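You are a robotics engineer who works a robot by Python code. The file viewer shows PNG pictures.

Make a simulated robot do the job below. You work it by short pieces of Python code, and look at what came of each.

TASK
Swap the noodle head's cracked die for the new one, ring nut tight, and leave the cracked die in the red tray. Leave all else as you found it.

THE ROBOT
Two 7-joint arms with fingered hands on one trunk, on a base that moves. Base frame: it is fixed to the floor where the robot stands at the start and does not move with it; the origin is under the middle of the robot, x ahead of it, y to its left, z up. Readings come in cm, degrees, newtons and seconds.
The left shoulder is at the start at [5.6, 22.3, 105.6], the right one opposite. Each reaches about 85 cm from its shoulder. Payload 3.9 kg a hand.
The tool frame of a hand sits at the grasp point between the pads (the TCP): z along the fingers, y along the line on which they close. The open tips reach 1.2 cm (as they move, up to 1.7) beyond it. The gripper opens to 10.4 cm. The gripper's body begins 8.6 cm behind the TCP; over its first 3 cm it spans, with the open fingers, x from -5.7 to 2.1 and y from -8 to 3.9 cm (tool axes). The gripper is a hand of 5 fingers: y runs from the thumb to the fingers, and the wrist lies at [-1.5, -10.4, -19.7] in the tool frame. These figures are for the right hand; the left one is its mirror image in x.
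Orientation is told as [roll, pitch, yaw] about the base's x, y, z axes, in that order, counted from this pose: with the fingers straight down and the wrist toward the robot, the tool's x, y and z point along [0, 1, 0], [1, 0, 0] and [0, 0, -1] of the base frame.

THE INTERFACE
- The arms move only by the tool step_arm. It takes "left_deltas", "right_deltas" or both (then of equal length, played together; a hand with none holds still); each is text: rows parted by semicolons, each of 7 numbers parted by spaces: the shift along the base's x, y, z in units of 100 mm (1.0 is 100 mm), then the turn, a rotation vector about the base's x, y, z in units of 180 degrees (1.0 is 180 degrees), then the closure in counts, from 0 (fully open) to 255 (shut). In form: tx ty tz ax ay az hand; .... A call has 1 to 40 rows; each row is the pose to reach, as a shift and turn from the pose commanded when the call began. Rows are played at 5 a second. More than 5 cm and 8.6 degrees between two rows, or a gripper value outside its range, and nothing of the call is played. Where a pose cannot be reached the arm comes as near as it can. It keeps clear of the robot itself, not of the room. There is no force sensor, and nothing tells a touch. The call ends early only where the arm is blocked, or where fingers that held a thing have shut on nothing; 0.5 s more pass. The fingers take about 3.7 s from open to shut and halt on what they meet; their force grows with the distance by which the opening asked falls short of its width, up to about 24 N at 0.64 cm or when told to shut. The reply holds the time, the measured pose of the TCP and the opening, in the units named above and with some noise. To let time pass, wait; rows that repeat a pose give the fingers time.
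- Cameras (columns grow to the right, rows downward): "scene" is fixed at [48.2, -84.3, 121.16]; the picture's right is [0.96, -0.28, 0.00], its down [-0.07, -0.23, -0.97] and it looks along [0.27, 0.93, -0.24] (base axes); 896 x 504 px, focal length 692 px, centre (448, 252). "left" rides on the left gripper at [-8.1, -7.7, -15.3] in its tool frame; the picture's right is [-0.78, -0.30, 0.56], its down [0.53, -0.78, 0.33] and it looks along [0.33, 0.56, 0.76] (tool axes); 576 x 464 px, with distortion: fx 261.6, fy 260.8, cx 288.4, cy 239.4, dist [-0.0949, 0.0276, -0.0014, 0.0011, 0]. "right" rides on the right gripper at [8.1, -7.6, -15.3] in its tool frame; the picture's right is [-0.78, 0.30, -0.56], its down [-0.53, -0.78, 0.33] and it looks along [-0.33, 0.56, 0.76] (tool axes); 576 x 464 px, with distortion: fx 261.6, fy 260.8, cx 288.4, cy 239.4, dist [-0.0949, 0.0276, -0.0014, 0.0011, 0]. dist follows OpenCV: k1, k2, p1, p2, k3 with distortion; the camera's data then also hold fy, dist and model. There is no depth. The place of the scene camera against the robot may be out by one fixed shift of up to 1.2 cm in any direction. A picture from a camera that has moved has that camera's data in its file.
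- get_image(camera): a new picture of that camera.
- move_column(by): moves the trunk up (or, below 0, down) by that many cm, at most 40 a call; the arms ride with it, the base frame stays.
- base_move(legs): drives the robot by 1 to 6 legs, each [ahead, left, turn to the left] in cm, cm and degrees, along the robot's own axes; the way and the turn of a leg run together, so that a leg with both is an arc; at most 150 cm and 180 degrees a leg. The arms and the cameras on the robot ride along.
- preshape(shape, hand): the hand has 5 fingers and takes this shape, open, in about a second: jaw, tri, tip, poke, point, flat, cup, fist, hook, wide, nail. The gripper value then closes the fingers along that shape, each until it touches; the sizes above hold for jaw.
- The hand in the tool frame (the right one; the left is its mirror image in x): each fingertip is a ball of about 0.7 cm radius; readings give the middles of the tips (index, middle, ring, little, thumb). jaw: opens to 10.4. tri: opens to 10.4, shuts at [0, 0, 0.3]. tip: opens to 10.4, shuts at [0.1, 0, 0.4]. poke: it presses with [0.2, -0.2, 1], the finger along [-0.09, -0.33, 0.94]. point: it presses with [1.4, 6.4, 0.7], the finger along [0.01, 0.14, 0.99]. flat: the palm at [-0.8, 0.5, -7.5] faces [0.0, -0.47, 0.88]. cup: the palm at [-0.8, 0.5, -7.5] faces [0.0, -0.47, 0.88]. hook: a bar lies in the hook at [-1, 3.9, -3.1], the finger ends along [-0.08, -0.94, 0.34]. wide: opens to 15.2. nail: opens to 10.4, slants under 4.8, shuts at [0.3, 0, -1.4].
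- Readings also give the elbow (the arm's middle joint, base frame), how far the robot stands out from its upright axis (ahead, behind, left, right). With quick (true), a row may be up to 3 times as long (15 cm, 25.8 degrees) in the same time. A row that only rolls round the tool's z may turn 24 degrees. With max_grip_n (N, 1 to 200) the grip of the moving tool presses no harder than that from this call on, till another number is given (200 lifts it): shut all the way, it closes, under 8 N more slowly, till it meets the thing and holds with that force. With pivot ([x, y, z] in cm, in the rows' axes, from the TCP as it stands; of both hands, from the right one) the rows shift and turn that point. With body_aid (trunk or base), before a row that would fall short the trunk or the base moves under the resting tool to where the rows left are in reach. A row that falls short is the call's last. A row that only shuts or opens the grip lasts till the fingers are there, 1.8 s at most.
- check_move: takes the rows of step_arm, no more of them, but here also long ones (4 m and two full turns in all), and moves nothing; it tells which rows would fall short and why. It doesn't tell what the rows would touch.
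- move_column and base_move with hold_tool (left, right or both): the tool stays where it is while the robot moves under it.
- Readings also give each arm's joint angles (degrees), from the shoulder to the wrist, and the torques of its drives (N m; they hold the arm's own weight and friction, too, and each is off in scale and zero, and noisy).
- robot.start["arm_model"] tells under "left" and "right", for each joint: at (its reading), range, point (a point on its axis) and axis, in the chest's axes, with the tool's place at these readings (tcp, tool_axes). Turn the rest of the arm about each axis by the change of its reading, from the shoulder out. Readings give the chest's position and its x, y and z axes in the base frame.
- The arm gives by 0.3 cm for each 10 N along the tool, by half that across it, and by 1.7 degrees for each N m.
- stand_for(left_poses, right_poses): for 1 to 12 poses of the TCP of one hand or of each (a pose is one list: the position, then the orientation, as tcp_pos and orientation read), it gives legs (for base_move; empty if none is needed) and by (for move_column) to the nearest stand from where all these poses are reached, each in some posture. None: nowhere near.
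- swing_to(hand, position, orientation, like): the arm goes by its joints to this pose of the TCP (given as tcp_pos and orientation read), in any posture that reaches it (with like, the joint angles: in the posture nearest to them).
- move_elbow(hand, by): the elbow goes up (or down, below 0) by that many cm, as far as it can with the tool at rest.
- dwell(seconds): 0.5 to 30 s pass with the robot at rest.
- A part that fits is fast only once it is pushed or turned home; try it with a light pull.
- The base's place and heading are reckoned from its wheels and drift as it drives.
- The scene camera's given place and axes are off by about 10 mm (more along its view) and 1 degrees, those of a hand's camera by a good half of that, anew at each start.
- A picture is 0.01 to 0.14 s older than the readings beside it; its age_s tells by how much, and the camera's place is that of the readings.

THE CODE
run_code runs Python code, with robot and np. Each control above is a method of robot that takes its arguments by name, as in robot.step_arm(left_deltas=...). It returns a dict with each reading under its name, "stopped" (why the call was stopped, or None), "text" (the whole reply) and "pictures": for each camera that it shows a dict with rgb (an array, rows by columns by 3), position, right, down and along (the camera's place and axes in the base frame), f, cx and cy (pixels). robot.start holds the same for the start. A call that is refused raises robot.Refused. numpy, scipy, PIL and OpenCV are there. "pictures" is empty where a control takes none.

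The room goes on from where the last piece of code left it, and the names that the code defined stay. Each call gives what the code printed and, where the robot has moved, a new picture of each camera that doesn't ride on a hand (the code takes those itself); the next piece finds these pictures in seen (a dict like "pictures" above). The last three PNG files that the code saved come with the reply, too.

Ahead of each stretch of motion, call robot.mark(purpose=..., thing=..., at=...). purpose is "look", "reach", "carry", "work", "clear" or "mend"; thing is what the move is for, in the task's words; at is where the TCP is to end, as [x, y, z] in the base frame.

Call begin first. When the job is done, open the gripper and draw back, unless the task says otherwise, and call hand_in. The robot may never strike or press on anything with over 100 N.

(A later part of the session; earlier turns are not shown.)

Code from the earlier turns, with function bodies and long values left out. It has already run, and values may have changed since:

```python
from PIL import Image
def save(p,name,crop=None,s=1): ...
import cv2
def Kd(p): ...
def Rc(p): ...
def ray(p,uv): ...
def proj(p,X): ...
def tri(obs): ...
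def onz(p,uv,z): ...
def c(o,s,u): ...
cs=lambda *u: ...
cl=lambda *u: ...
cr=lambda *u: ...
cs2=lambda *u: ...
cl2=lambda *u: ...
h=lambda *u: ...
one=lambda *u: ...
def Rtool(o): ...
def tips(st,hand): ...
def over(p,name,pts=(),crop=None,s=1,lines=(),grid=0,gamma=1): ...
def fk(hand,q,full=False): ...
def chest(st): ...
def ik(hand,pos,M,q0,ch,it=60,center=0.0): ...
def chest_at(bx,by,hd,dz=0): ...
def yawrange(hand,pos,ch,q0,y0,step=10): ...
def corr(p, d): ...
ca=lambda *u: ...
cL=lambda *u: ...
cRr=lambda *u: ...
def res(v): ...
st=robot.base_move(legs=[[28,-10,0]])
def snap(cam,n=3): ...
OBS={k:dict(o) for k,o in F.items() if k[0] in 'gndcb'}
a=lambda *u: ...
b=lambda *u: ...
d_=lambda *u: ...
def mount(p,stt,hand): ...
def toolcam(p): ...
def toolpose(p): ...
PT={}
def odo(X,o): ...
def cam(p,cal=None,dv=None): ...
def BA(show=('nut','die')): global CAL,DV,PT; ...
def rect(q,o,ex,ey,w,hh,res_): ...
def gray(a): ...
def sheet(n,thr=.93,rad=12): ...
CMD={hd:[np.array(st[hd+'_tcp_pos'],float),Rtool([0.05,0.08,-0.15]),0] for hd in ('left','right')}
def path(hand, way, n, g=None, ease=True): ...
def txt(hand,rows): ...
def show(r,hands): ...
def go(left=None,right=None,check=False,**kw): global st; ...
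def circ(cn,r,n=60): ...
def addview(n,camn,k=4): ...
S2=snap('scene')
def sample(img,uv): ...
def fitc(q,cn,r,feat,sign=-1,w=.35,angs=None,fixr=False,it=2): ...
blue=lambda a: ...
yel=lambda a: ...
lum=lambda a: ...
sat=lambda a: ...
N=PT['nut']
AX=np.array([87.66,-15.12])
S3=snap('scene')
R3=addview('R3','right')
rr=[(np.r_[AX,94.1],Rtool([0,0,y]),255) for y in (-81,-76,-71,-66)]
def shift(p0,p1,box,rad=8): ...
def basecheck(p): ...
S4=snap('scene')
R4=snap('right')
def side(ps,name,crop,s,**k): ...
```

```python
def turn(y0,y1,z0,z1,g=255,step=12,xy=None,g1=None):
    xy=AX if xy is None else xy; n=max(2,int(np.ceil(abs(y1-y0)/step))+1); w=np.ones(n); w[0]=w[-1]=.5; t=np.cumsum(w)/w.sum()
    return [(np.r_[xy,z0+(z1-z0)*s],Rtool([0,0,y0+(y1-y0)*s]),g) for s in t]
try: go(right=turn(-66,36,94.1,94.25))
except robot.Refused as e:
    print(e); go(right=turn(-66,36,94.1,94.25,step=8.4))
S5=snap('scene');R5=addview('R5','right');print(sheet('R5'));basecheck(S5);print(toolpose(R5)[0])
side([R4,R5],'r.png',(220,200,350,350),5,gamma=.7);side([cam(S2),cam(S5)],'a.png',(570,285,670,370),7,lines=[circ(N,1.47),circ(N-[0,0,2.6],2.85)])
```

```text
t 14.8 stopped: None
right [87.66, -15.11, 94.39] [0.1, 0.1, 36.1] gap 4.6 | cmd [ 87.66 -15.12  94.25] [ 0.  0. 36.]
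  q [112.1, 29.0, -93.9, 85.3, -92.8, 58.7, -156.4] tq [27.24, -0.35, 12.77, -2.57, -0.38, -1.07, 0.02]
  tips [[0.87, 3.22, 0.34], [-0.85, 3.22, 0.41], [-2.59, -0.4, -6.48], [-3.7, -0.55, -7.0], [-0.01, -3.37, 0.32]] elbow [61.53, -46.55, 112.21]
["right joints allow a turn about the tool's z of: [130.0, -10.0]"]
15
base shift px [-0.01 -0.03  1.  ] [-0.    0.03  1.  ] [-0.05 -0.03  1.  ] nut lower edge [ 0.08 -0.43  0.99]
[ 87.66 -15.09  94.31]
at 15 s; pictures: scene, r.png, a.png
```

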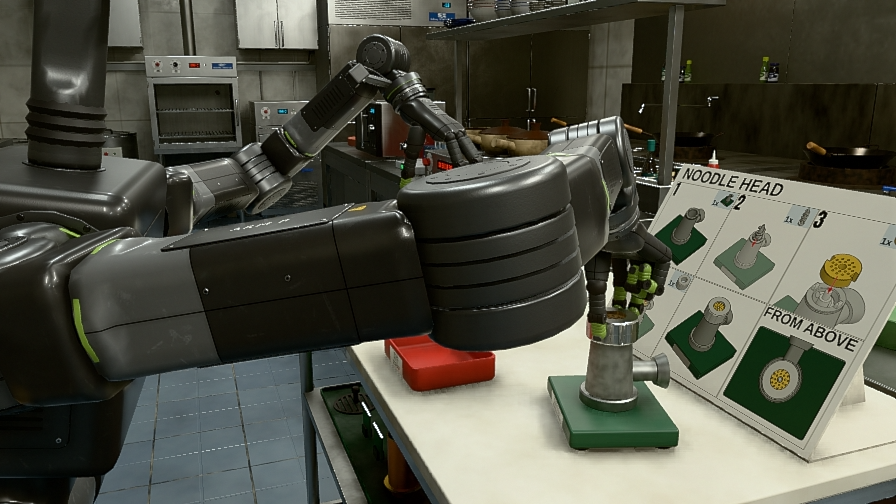

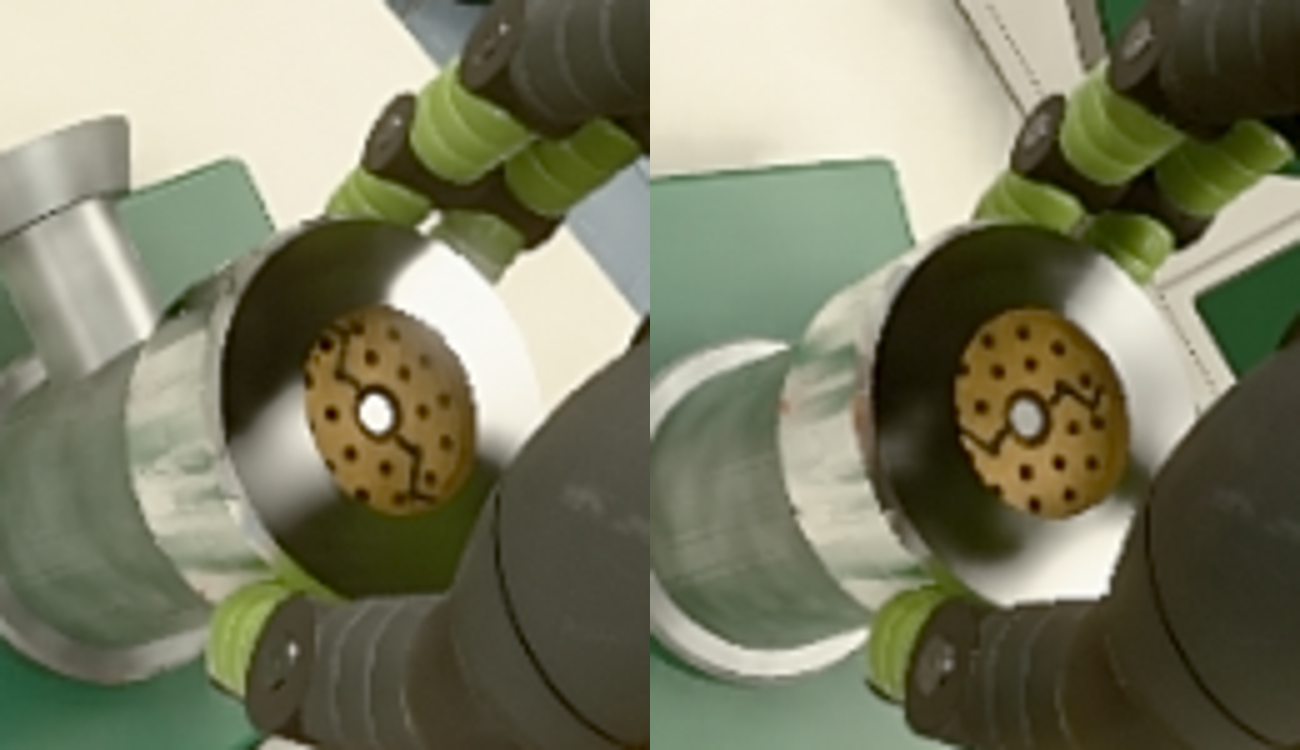

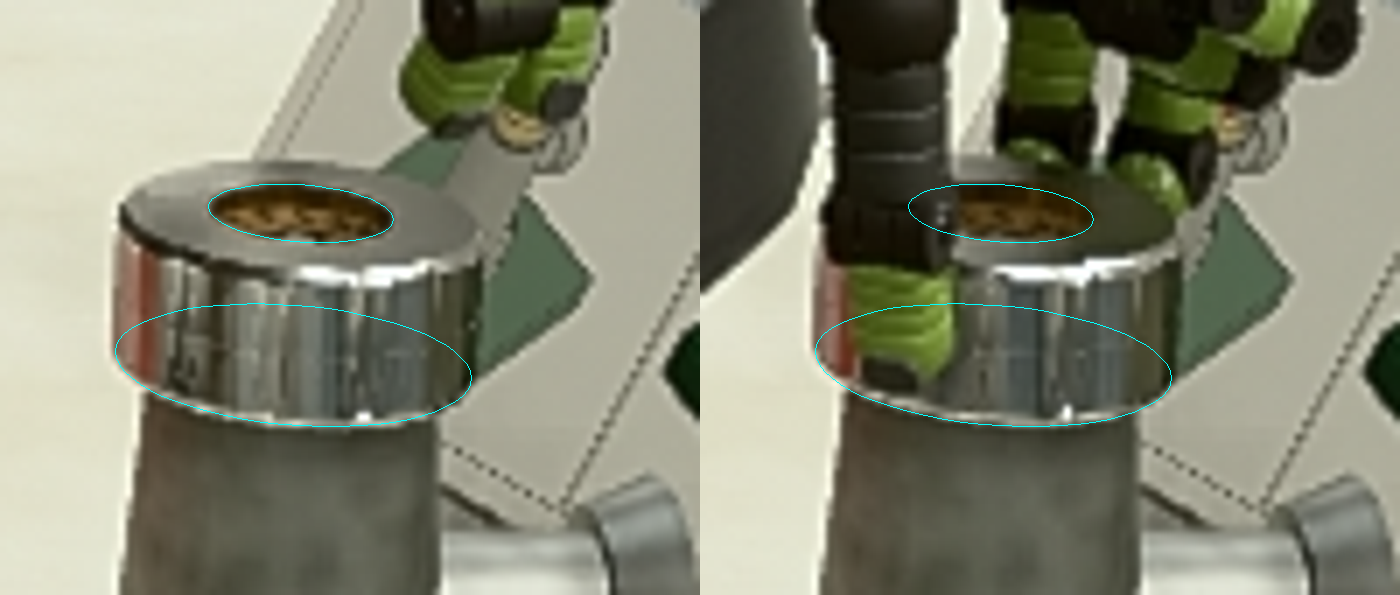

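```python
def nutz(p,angs=range(-120,-84,3),ref=None,rng=(-.3,1.2)):
    ref=ref or S2; q=cam(S2); out=[]
    for zlo,zhi in ((92.25,92.85),(94.65,95.35)):
        zs=np.arange(zlo,zhi,.02); a=np.radians(list(angs))
        def prof(pp,dz):
            X=np.array([[N[0]+2.87*np.cos(t),N[1]+2.87*np.sin(t),z+dz] for t in a for z in zs]); uv=proj(q,X)-[570,280]
            return sample(lum(pp['rgb'][280:370,570:660]),uv).reshape(len(a),-1).mean(0)
        r0=prof(ref,0); ds=np.arange(*rng,.01); sc=[np.corrcoef(r0,prof(p,d))[0,1] for d in ds]; out.append((round(ds[np.argmax(sc)],2),round(max(sc),2)))
    return np.array(out).tolist()
print(nutz(S5))
def regrip(y0,y1,z0,z1,gopen=78):
    rr=[(CMD['right'][0].copy(),CMD['right'][1],gopen)]+turn(y0,y1,z0,z1,gopen,step=18)
    return rr+[(rr[-1][0],rr[-1][1],255)]
go(right=regrip(36,-84,94.25,94.15)+turn(-84,36,94.15,94.45))
S6=snap('scene');R6=snap('right');basecheck(S6);print(toolpose(R6)[0],nutz(S6))
side([R5,R6],'r.png',(220,200,350,350),5,gamma=.7);side([cam(S2),cam(S6)],'a.png',(570,285,670,370),7,lines=[circ(N,1.47),circ(N-[0,0,2.6],2.85)])
```

```text
[[0.05, 1.0], [0.05, 0.98]]
t 21.6 stopped: None
right [87.76, -15.09, 94.32] [-0.3, -0.1, 36.0] gap 4.56 | cmd [ 87.66 -15.12  94.45] [ 0.  0. 36.]
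  q [112.3, 29.1, -93.8, 85.6, -93.3, 58.8, -156.2] tq [30.19, -0.44, 16.17, -1.79, 0.18, -1.81, 0.13]
  tips [[0.87, 3.22, 0.34], [-0.85, 3.22, 0.41], [-2.48, -0.45, -6.49], [-3.72, -0.52, -7.1], [-0.01, -3.37, 0.32]] elbow [61.08, -46.59, 111.89]
["right joints allow a turn about the tool's z of: [130.0, -10.0]"]
base shift px [-0.01 -0.03  1.  ] [-0.    0.03  1.  ] [-0.05 -0.03  1.  ] nut lower edge [ 0.05 -0.89  0.99]
[ 87.62 -15.15  94.31] [[0.12, 1.0], [0.12, 0.97]]
at 22 s; pictures: scene, r.png, a.png
```

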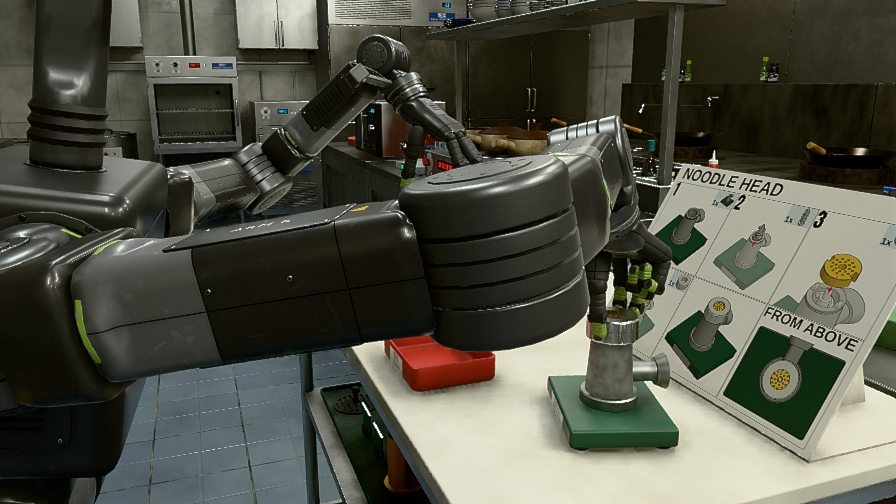

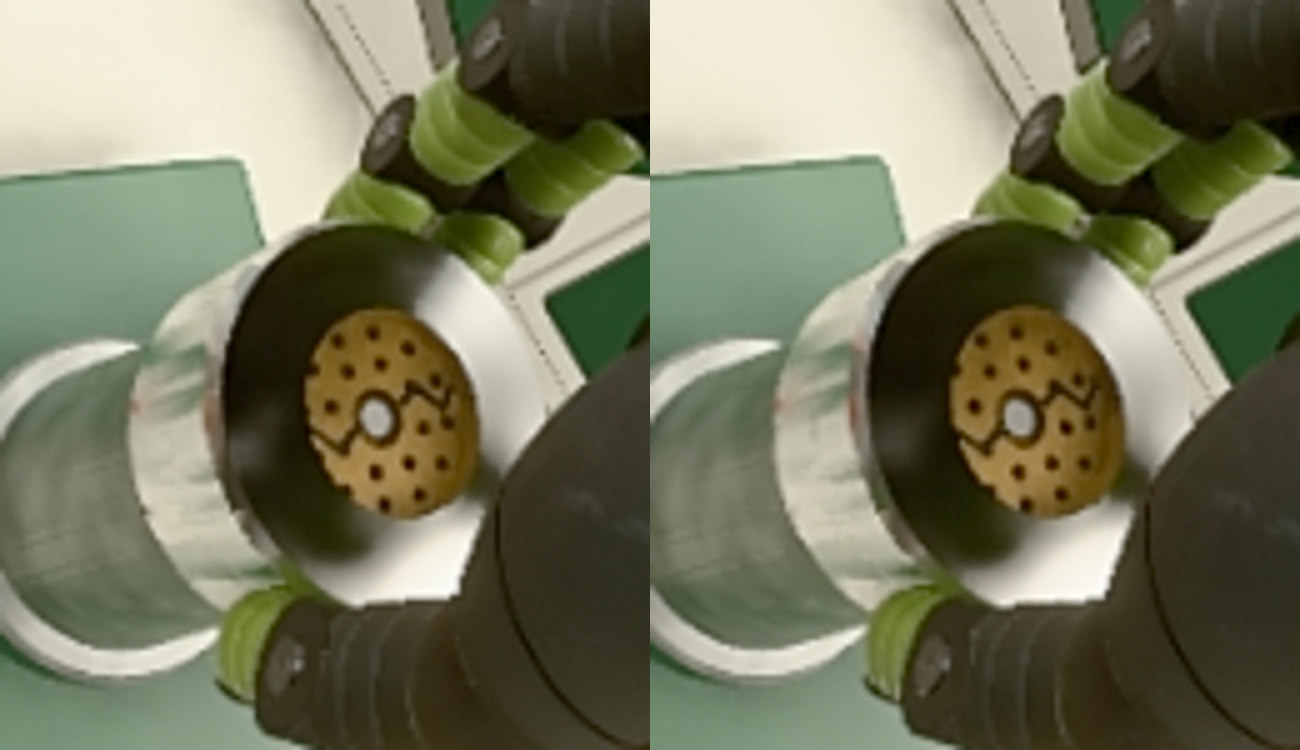

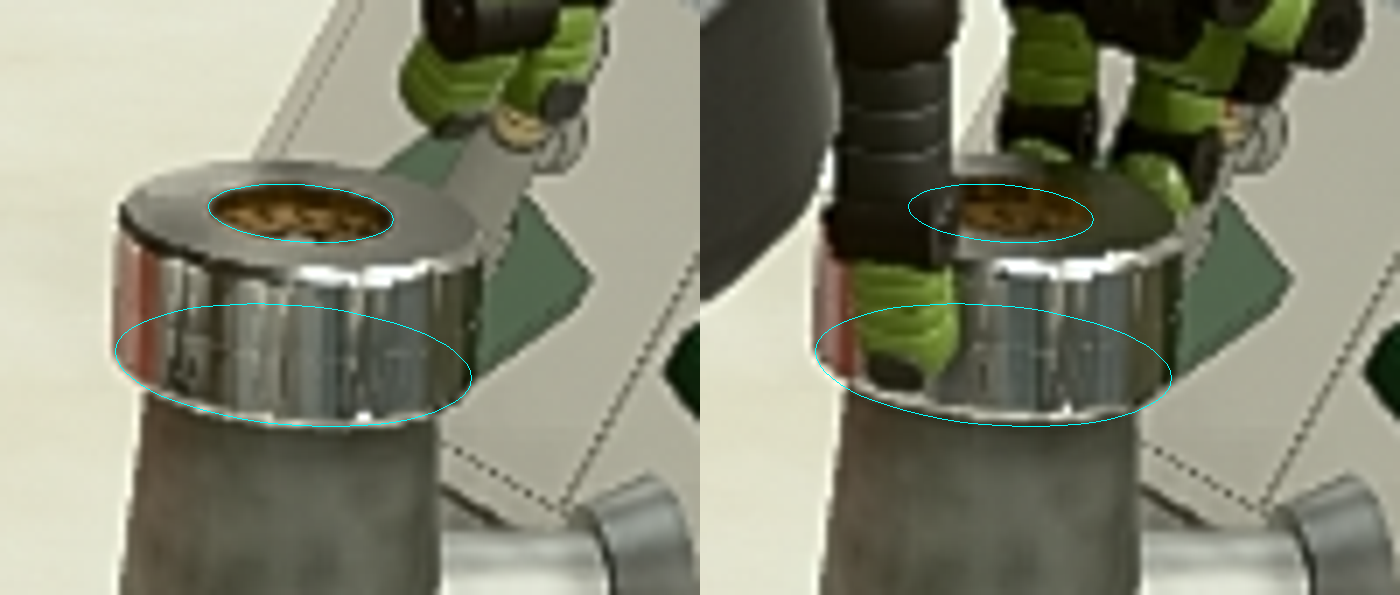

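```python
go(right=regrip(36,-84,94.45,94.2)+turn(-84,36,94.2,94.52))
S7=snap('scene');R7=snap('right');basecheck(S7);print(toolpose(R7)[0],nutz(S7))
side([cam(S2),cam(S7)],'a.png',(570,285,670,370),7,lines=[circ(N,1.47),circ(N-[0,0,2.6],2.85)])
```

```text
t 28.4 stopped: None
right [87.74, -15.17, 94.55] [0.3, 0.1, 36.2] gap 4.52 | cmd [ 87.66 -15.12  94.52] [ 0.  0. 36.]
  q [112.6, 29.2, -94.1, 85.3, -92.3, 58.5, -156.7] tq [30.81, 0.35, 15.32, -2.79, -0.23, -1.52, 0.07]
  tips [[0.87, 3.22, 0.34], [-0.85, 3.22, 0.41], [-2.48, -0.45, -6.49], [-3.66, -0.59, -7.01], [0.08, -3.41, 0.39]] elbow [61.27, -46.29, 112.17]
["right joints allow a turn about the tool's z of: [130.0, -10.0]"]
base shift px [ 0.   -0.01  1.  ] [-0.    0.03  1.  ] [-0.03 -0.05  1.  ] nut lower edge [ 0.08 -1.58  0.99]
[ 87.67 -15.08  94.49] [[0.2, 1.0], [0.19, 0.98]]
at 28 s; pictures: scene, a.png
```

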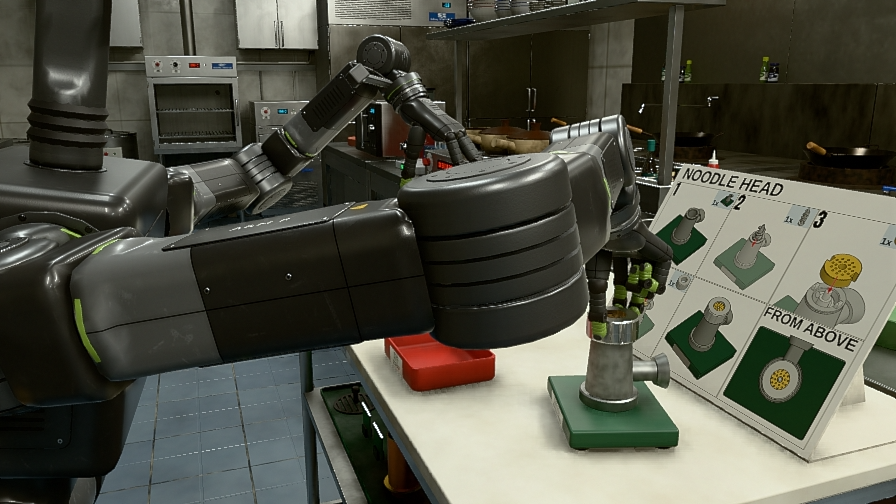

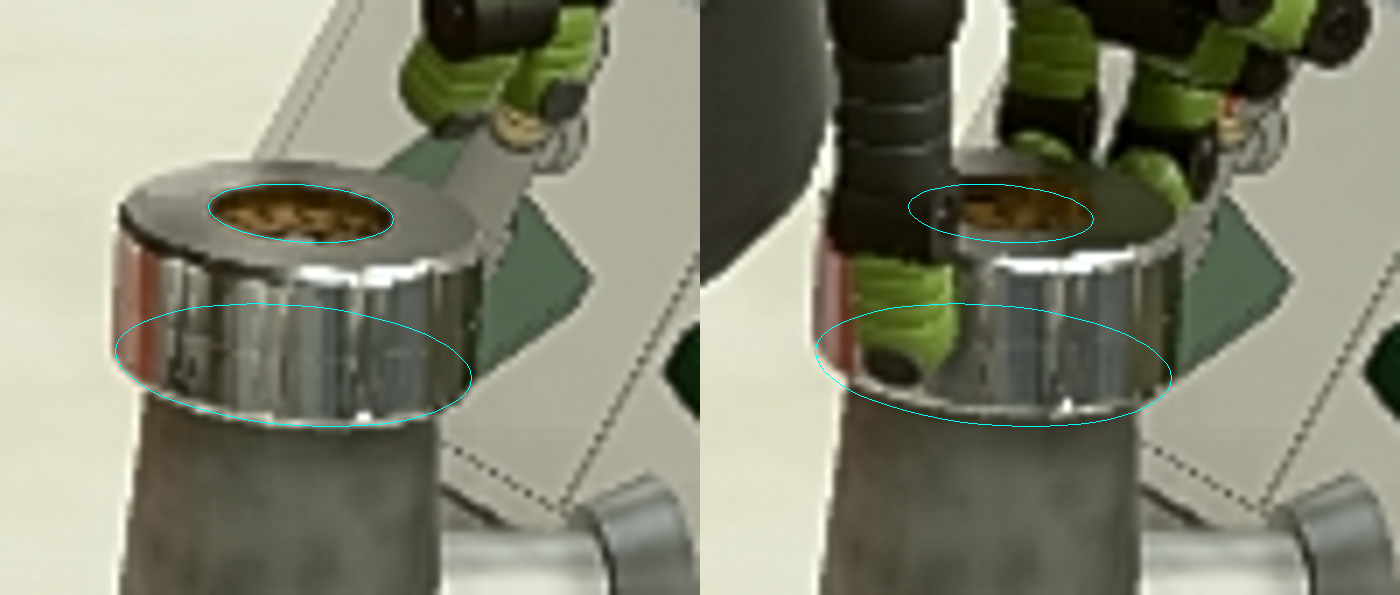

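```python
go(right=regrip(36,-84,94.52,94.27)+turn(-84,36,94.27,94.6))
S8=snap('scene');R8=snap('right');basecheck(S8);print(toolpose(R8)[0],nutz(S8))
side([cam(S2),cam(S8)],'a.png',(570,285,670,370),7,lines=[circ(N,1.47),circ(N-[0,0,2.6],2.85)])
```

```text
t 35.5 stopped: None
right [87.67, -15.05, 94.36] [-0.1, -0.1, 36.2] gap 4.6 | cmd [ 87.66 -15.12  94.6 ] [ 0.  0. 36.]
  q [112.4, 29.0, -93.8, 85.5, -92.9, 58.7, -156.3] tq [28.37, 0.06, 13.42, -3.76, -0.7, -1.26, 0.03]
  tips [[0.74, 3.23, 0.36], [-0.97, 3.13, 0.39], [-2.51, -0.47, -6.62], [-3.7, -0.53, -7.1], [0.04, -3.4, 0.3]] elbow [61.34, -46.58, 112.07]
["right joints allow a turn about the tool's z of: [130.0, -10.0]"]
base shift px [ 0.02 -0.03  1.  ] [0.   0.03 1.  ] [-0.03 -0.05  1.  ] nut lower edge [ 0.18 -2.17  0.99]
[ 87.63 -14.99  94.48] [[0.24, 0.99], [0.24, 0.96]]
at 35 s; pictures: scene, a.png
```

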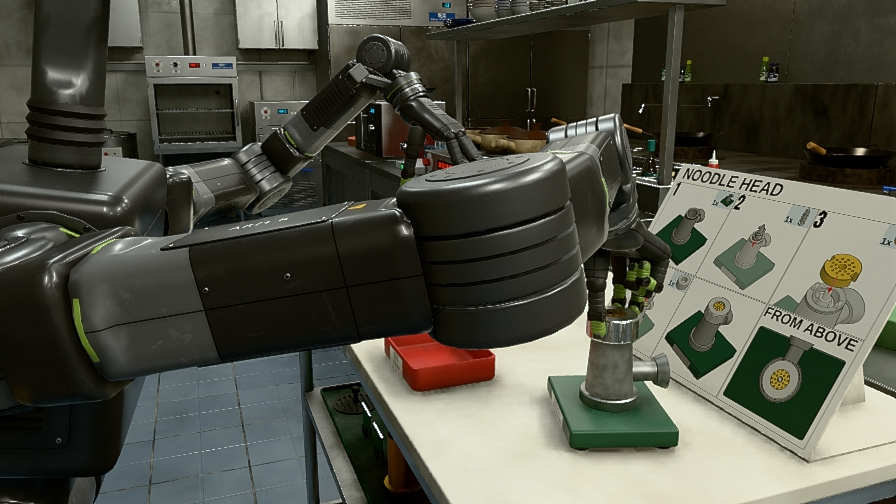

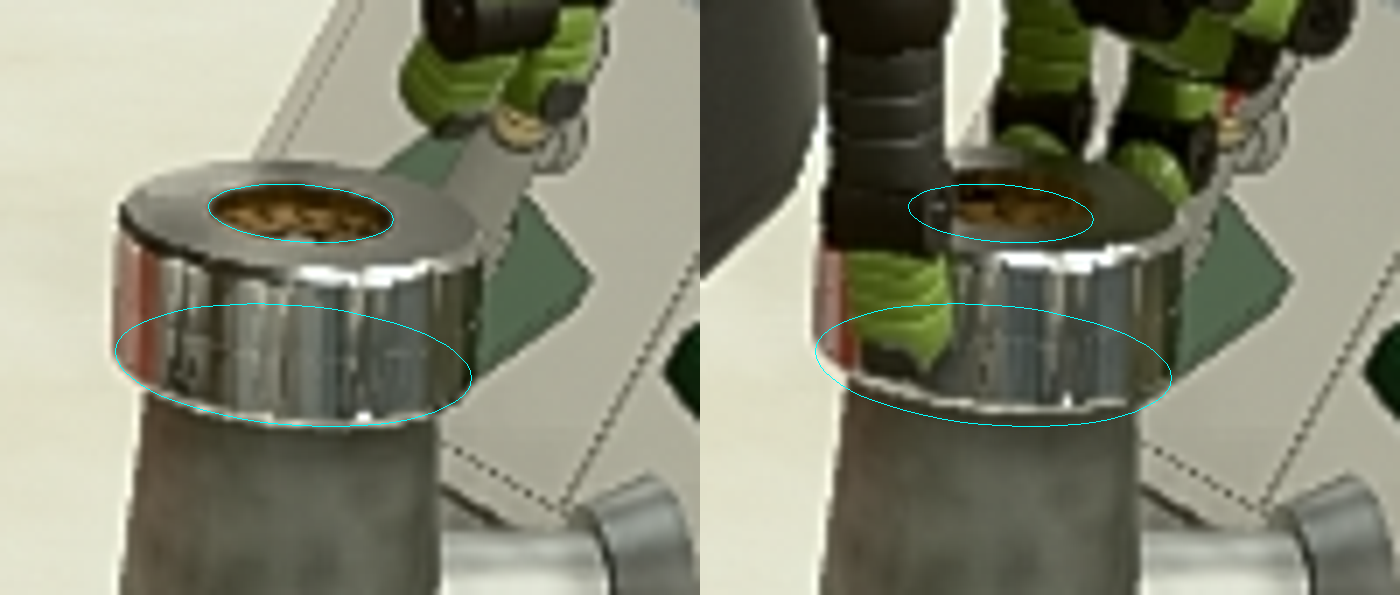

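```python
go(right=[(np.r_[AX,z],Rtool([0,0,36]),255) for z in (94.72,94.85)])
S9=snap('scene');R9=snap('right');basecheck(S9);print(toolpose(R9)[0],nutz(S9))
```

```text
t 35.9 stopped: None
right [87.68, -15.06, 94.38] [-0.1, 0.1, 36.0] gap 4.55 | cmd [ 87.66 -15.12  94.85] [ 0.  0. 36.]
  q [112.4, 29.0, -93.8, 85.3, -92.7, 59.0, -156.5] tq [32.27, 0.93, 15.12, -4.42, -1.0, -1.32, -0.04]
  tips [[0.84, 3.22, 0.36], [-0.97, 3.13, 0.39], [-2.51, -0.47, -6.62], [-3.7, -0.53, -7.1], [0.04, -3.4, 0.3]] elbow [61.34, -46.58, 112.07]
["right joints allow a turn about the tool's z of: [130.0, -10.0]"]
base shift px [-0.01 -0.03  1.  ] [-0.    0.03  1.  ] [-0.05 -0.04  1.  ] nut lower edge [ 0.22 -2.25  0.99]
[ 87.68 -14.99  94.58] [[0.24, 0.99], [0.24, 0.96]]
at 36 s; pictures: scene
```

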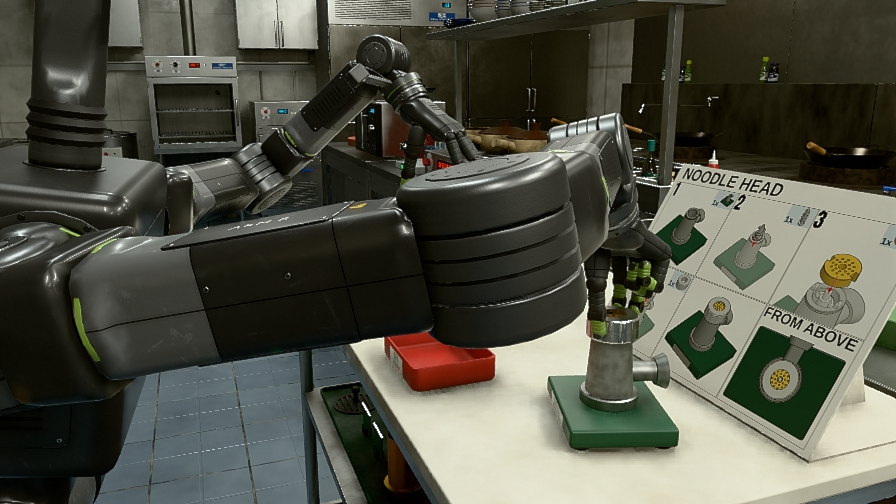

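```python
rr=[(np.r_[AX,94.5],Rtool([0,0,36]),255),(np.r_[AX,94.5],Rtool([0,0,36]),78)]+regrip(36,-84,94.5,94.33)[1:]+turn(-84,36,94.33,94.75)
go(right=rr)
S10=snap('scene');R10=snap('right');basecheck(S10);print(toolpose(R10)[0],nutz(S10))
side([cam(S2),cam(S10)],'a.png',(570,285,670,370),7,lines=[circ(N,1.47),circ(N-[0,0,2.6],2.85)])
```

```text
t 43.1 stopped: None
right [87.52, -14.98, 94.65] [0.0, 0.0, 36.0] gap 4.56 | cmd [ 87.66 -15.12  94.75] [ 0.  0. 36.]
  q [112.3, 29.2, -93.3, 85.6, -93.2, 59.3, -156.2] tq [30.82, 0.42, 15.52, -3.19, -0.54, -1.59, 0.05]
  tips [[0.84, 3.22, 0.36], [-0.97, 3.29, 0.3], [-2.46, -0.53, -6.53], [-3.7, -0.53, -7.1], [0.01, -3.32, 0.28]] elbow [61.44, -46.59, 112.01]
["right joints allow a turn about the tool's z of: [130.0, -10.0]"]
base shift px [ 0.01 -0.02  1.  ] [-0.    0.03  1.  ] [-0.03 -0.04  1.  ] nut lower edge [ 0.24 -2.45  0.99]
[ 87.62 -15.09  94.54] [[0.34, 1.0], [0.32, 0.97]]
at 43 s; pictures: scene, a.png
```

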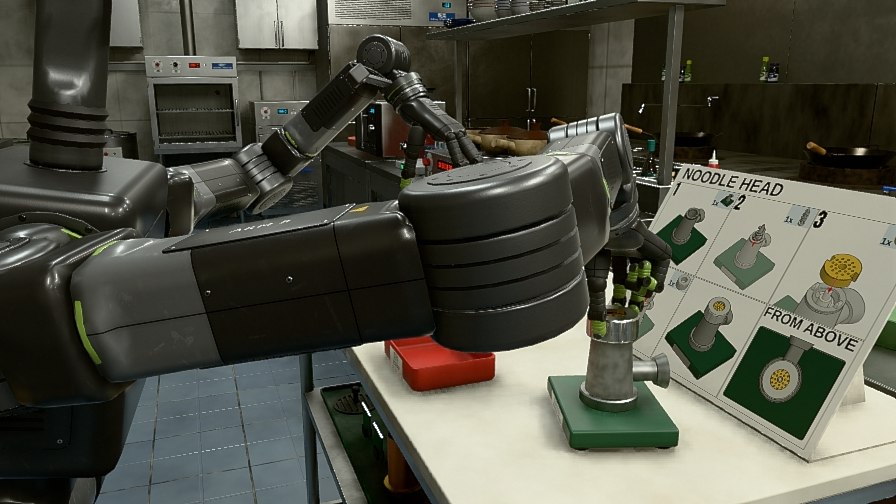

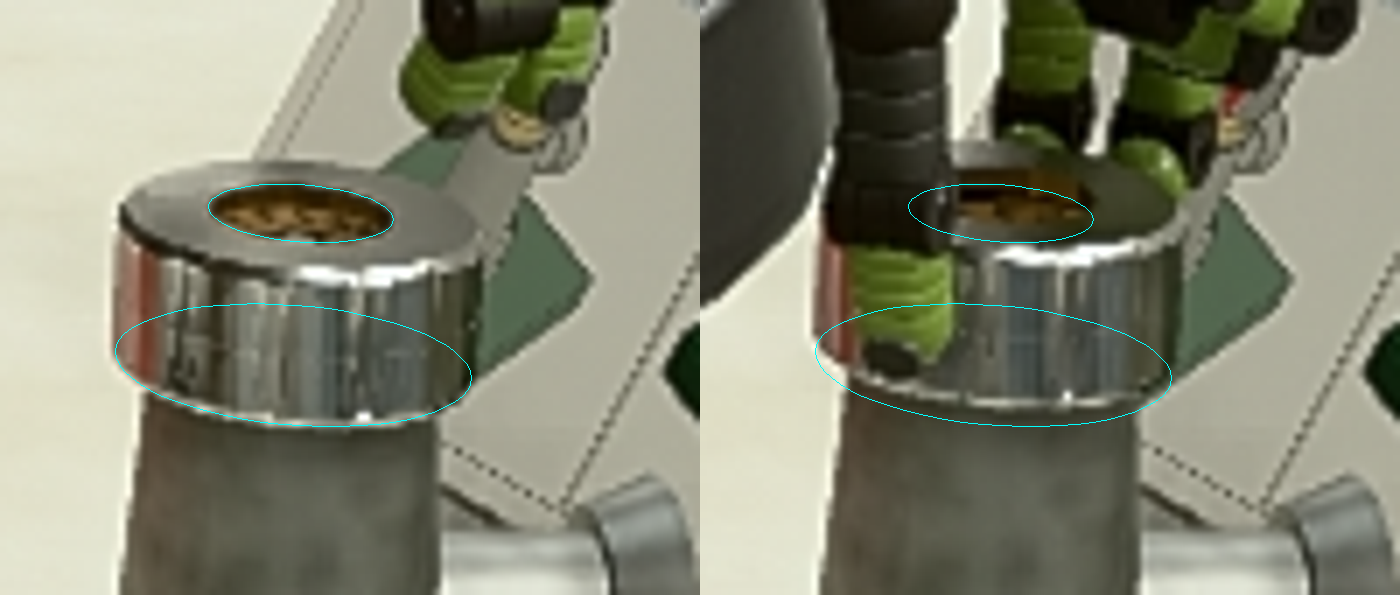

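```python
go(right=regrip(36,-84,94.75,94.4)+turn(-84,36,94.4,94.82))
S11=snap('scene');R11=snap('right');basecheck(S11);print(toolpose(R11)[0],nutz(S11))
side([cam(S2),cam(S11)],'a.png',(570,285,670,370),7,lines=[circ(N,1.47),circ(N-[0,0,2.6],2.85)])
```

```text
t 50.2 stopped: None
right [87.64, -15.09, 94.68] [-0.1, 0.2, 36.2] gap 4.59 | cmd [ 87.66 -15.12  94.82] [ 0.  0. 36.]
  q [112.4, 28.9, -93.4, 85.2, -92.7, 59.5, -156.8] tq [30.75, 0.26, 15.86, -2.81, -0.36, -1.95, 0.1]
  tips [[0.84, 3.14, 0.36], [-0.89, 3.16, 0.33], [-2.53, -0.58, -6.6], [-3.71, -0.51, -6.97], [-0.15, -3.47, 0.32]] elbow [61.39, -46.66, 112.22]
["right joints allow a turn about the tool's z of: [130.0, -10.0]"]
base shift px [ 0.02 -0.02  1.  ] [-0.    0.03  1.  ] [-0.03 -0.04  1.  ] nut lower edge [ 0.3  -3.09  0.99]
[ 87.71 -15.04  94.68] [[0.37, 1.0], [0.38, 0.97]]
at 50 s; pictures: scene, a.png
```

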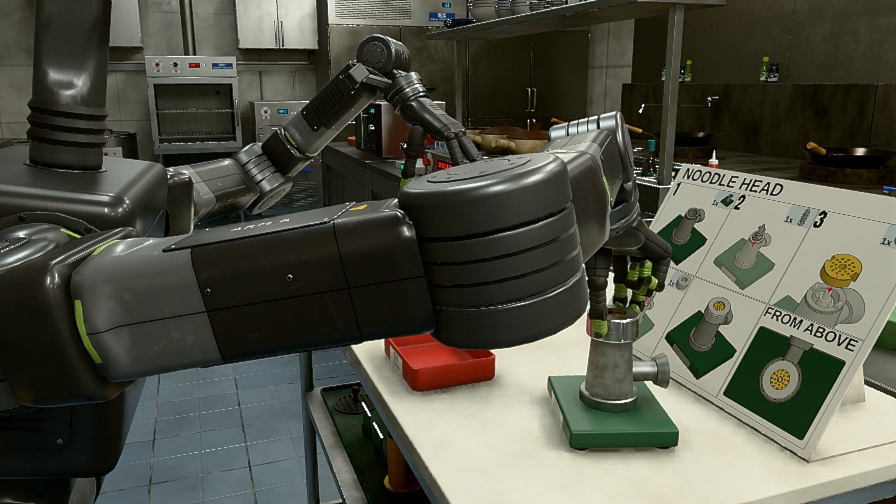

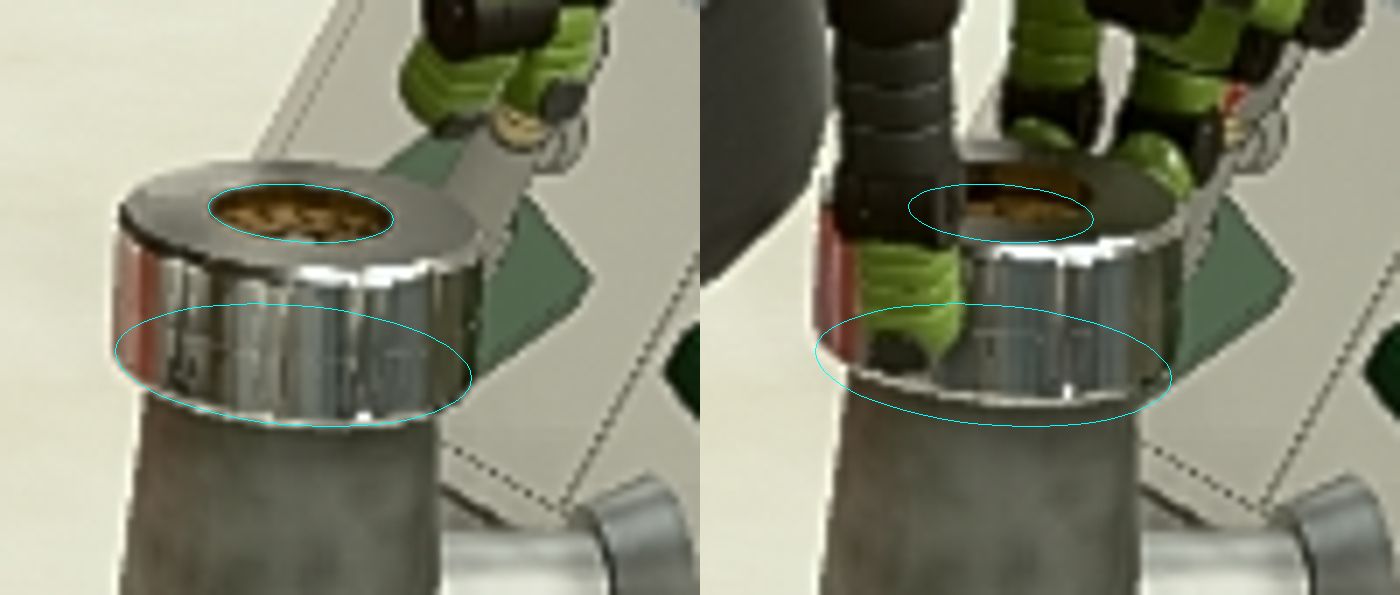

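```python
go(right=regrip(36,-84,94.82,94.47)+turn(-84,36,94.47,94.89))
S12=snap('scene');R12=snap('right');basecheck(S12);print(toolpose(R12)[0],nutz(S12))
side([cam(S2),cam(S12)],'a.png',(570,285,670,370),7,lines=[circ(N,1.47),circ(N-[0,0,2.6],2.85)])
```

```text
t 57.1 stopped: None
right [87.64, -15.08, 94.71] [-0.2, 0.2, 36.2] gap 4.59 | cmd [ 87.66 -15.12  94.89] [ 0.  0. 36.]
  q [112.4, 28.8, -93.7, 85.0, -92.6, 59.3, -156.8] tq [30.58, 0.61, 15.16, -4.03, -1.19, -1.75, 0.05]
  tips [[0.87, 3.22, 0.46], [-0.89, 3.16, 0.33], [-2.53, -0.58, -6.6], [-3.79, -0.54, -7.12], [0.14, -3.4, 0.22]] elbow [61.32, -46.46, 112.3]
["right joints allow a turn about the tool's z of: [130.0, -10.0]"]
base shift px [-0.   -0.02  1.  ] [-0.01  0.02  1.  ] [-0.04 -0.03  1.  ] nut lower edge [ 0.3  -3.8   0.99]
[ 87.76 -15.11  94.72] [[0.46, 0.99], [0.45, 0.96]]
at 57 s; pictures: scene, a.png
```

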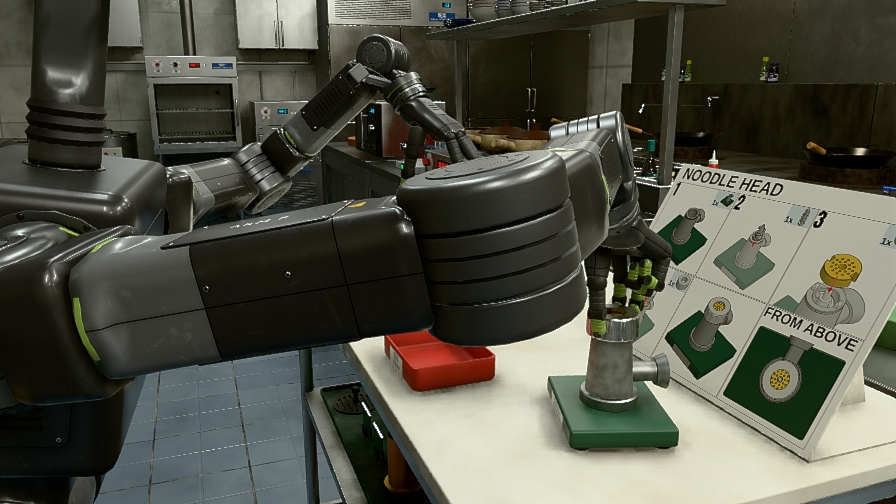

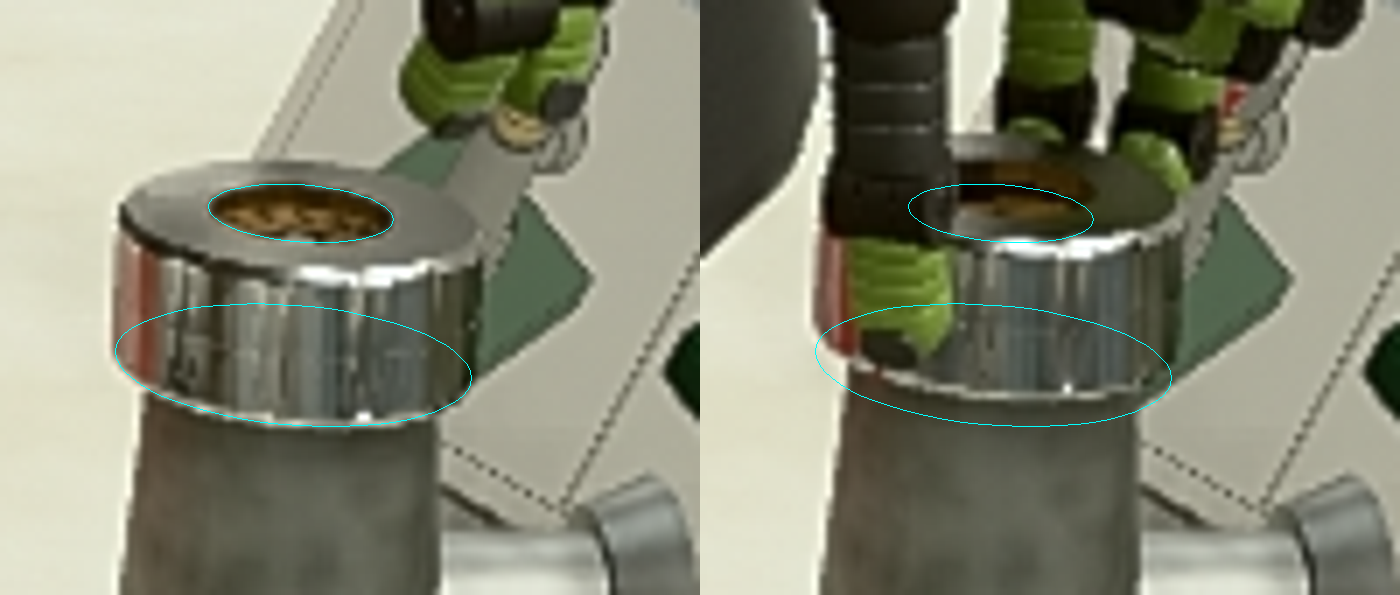

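```python
go(right=regrip(36,-84,94.89,94.54)+turn(-84,36,94.54,94.96))
S13=snap('scene');R13=snap('right');basecheck(S13);print(toolpose(R13)[0],nutz(S13))
side([cam(S2),cam(S13)],'a.png',(570,285,670,370),7,lines=[circ(N,1.47),circ(N-[0,0,2.6],2.85)])
```

```text
t 63.9 stopped: None
right [87.78, -15.07, 94.65] [0.2, -0.3, 35.9] gap 4.5 | cmd [ 87.66 -15.12  94.96] [ 0.  0. 36.]
  q [112.8, 29.2, -93.6, 85.5, -92.7, 59.0, -156.2] tq [30.58, -0.29, 15.85, -1.86, 0.09, -1.66, 0.03]
  tips [[0.87, 3.22, 0.46], [-0.89, 3.16, 0.33], [-2.52, -0.45, -6.43], [-3.69, -0.52, -6.96], [0.03, -3.47, 0.31]] elbow [61.41, -46.87, 112.05]
["right joints allow a turn about the tool's z of: [130.0, -10.0]"]
base shift px [ 0.01 -0.01  1.  ] [-0.    0.03  1.  ] [-0.03 -0.04  1.  ] nut lower edge [ 0.39 -4.21  0.99]
[ 87.72 -15.06  94.79] [[0.51, 0.99], [0.52, 0.97]]
at 64 s; pictures: scene, a.png
```

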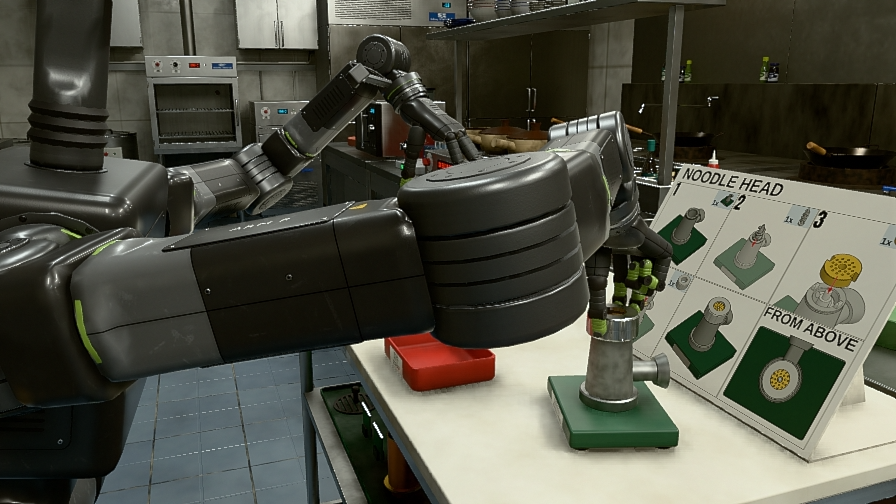

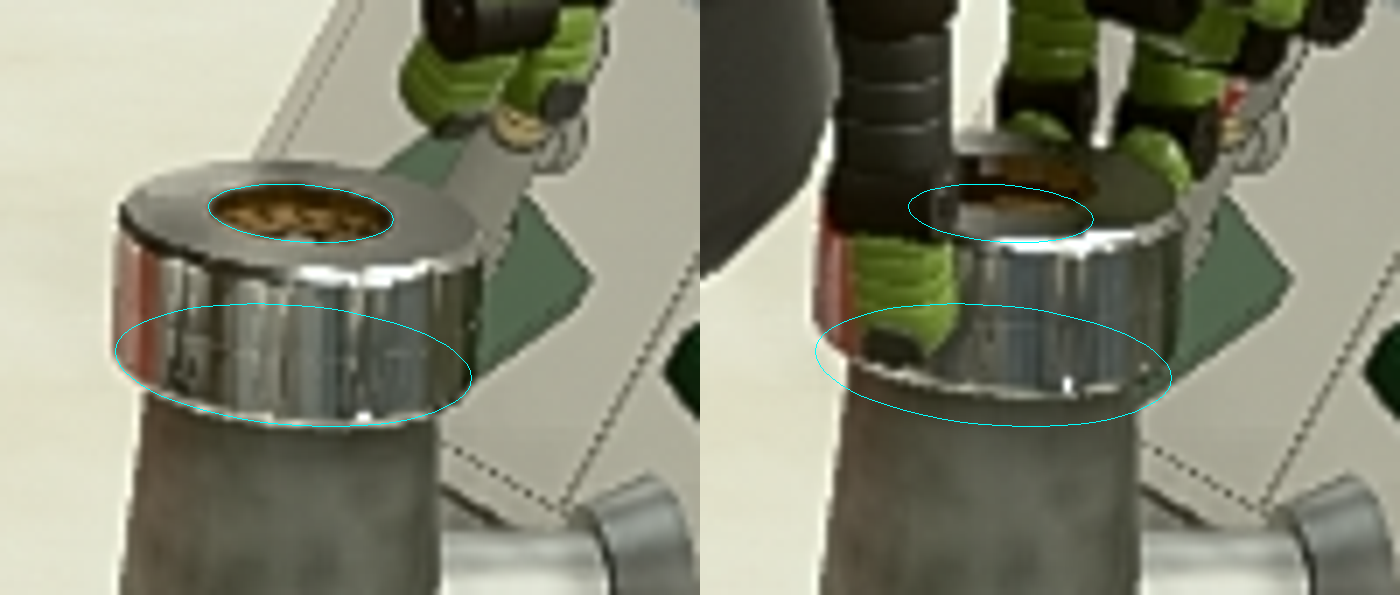

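```python
go(right=regrip(36,-84,94.96,94.6)+turn(-84,36,94.6,95.02))
S14=snap('scene');R14=snap('right');basecheck(S14);print(toolpose(R14)[0],nutz(S14))
side([cam(S2),cam(S14)],'a.png',(570,285,670,370),7,lines=[circ(N,1.47),circ(N-[0,0,2.6],2.85)])
```

```text
t 70.7 stopped: None
right [87.74, -15.12, 94.95] [0.2, 0.0, 36.0] gap 4.57 | cmd [ 87.66 -15.12  95.02] [ 0.  0. 36.]
  q [112.5, 29.0, -93.6, 85.0, -92.4, 59.2, -156.6] tq [31.27, 0.02, 15.9, -2.56, -0.38, -1.98, 0.08]
  tips [[0.87, 3.22, 0.46], [-0.89, 3.16, 0.33], [-2.48, -0.42, -6.58], [-3.68, -0.59, -6.93], [0.07, -3.42, 0.32]] elbow [61.4, -46.54, 112.27]
["right joints allow a turn about the tool's z of: [130.0, -10.0]"]
base shift px [ 0.   -0.01  1.  ] [-0.    0.03  1.  ] [-0.03 -0.04  1.  ] nut lower edge [ 0.35 -4.9   0.98]
[ 87.76 -15.12  94.97] [[0.59, 0.99], [0.58, 0.98]]
at 71 s; pictures: scene, a.png
```

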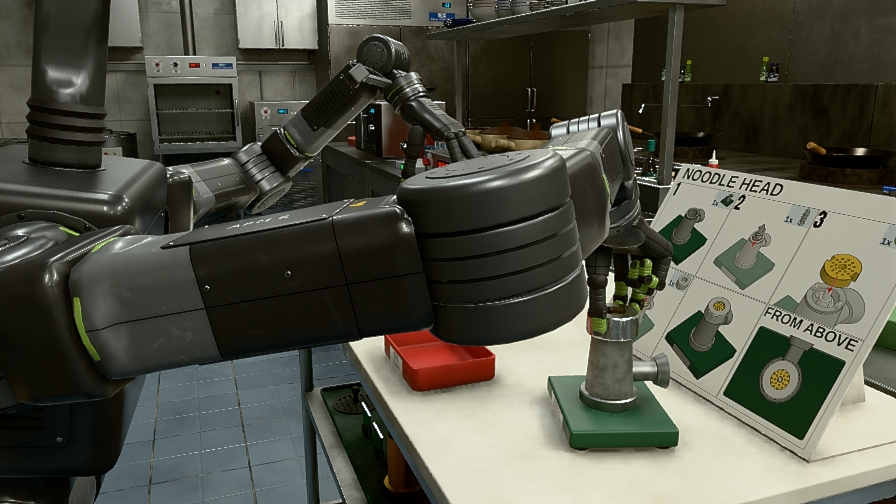

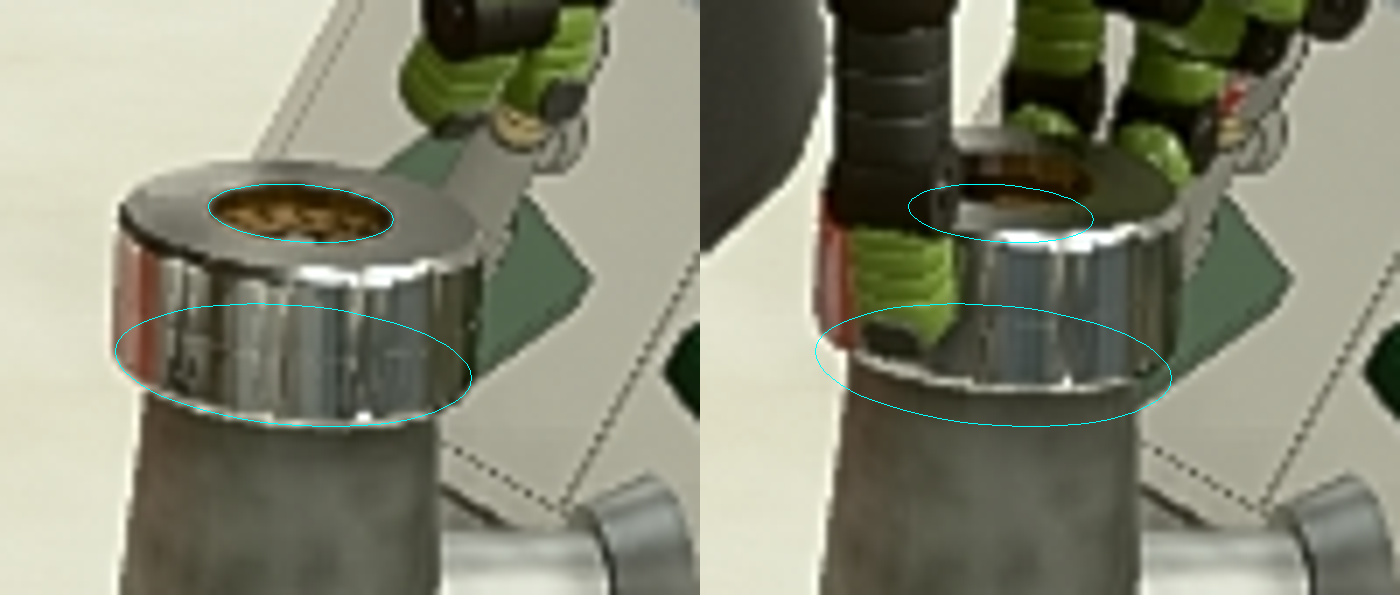

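```python
go(right=regrip(36,-84,95.02,94.67)+turn(-84,36,94.67,95.09))
S15=snap('scene');R15=snap('right');basecheck(S15);print(toolpose(R15)[0],nutz(S15))
side([cam(S2),cam(S15)],'a.png',(570,285,670,370),7,lines=[circ(N,1.47),circ(N-[0,0,2.6],2.85)])
```

```text
t 77.6 stopped: None
right [87.68, -15.03, 95.13] [-0.3, 0.0, 36.1] gap 4.43 | cmd [ 87.66 -15.12  95.09] [ 0.  0. 36.]
  q [112.4, 28.9, -92.7, 85.0, -92.9, 60.1, -156.8] tq [26.54, -0.14, 11.52, -2.87, -0.43, -0.71, -0.02]
  tips [[0.93, 2.94, 0.4], [-0.89, 3.16, 0.33], [-2.54, -0.34, -6.51], [-3.72, -0.57, -7.0], [-0.13, -3.47, 0.37]] elbow [61.62, -46.46, 112.3]
["right joints allow a turn about the tool's z of: [130.0, -10.0]"]
base shift px [-0.04 -0.03  1.  ] [-0.01  0.03  1.  ] [-0.05 -0.01  1.  ] nut lower edge [ 0.98 -7.3   0.99]
[ 87.59 -14.91  95.25] [[0.72, 1.0], [0.7, 0.96]]
at 78 s; pictures: scene, a.png
```

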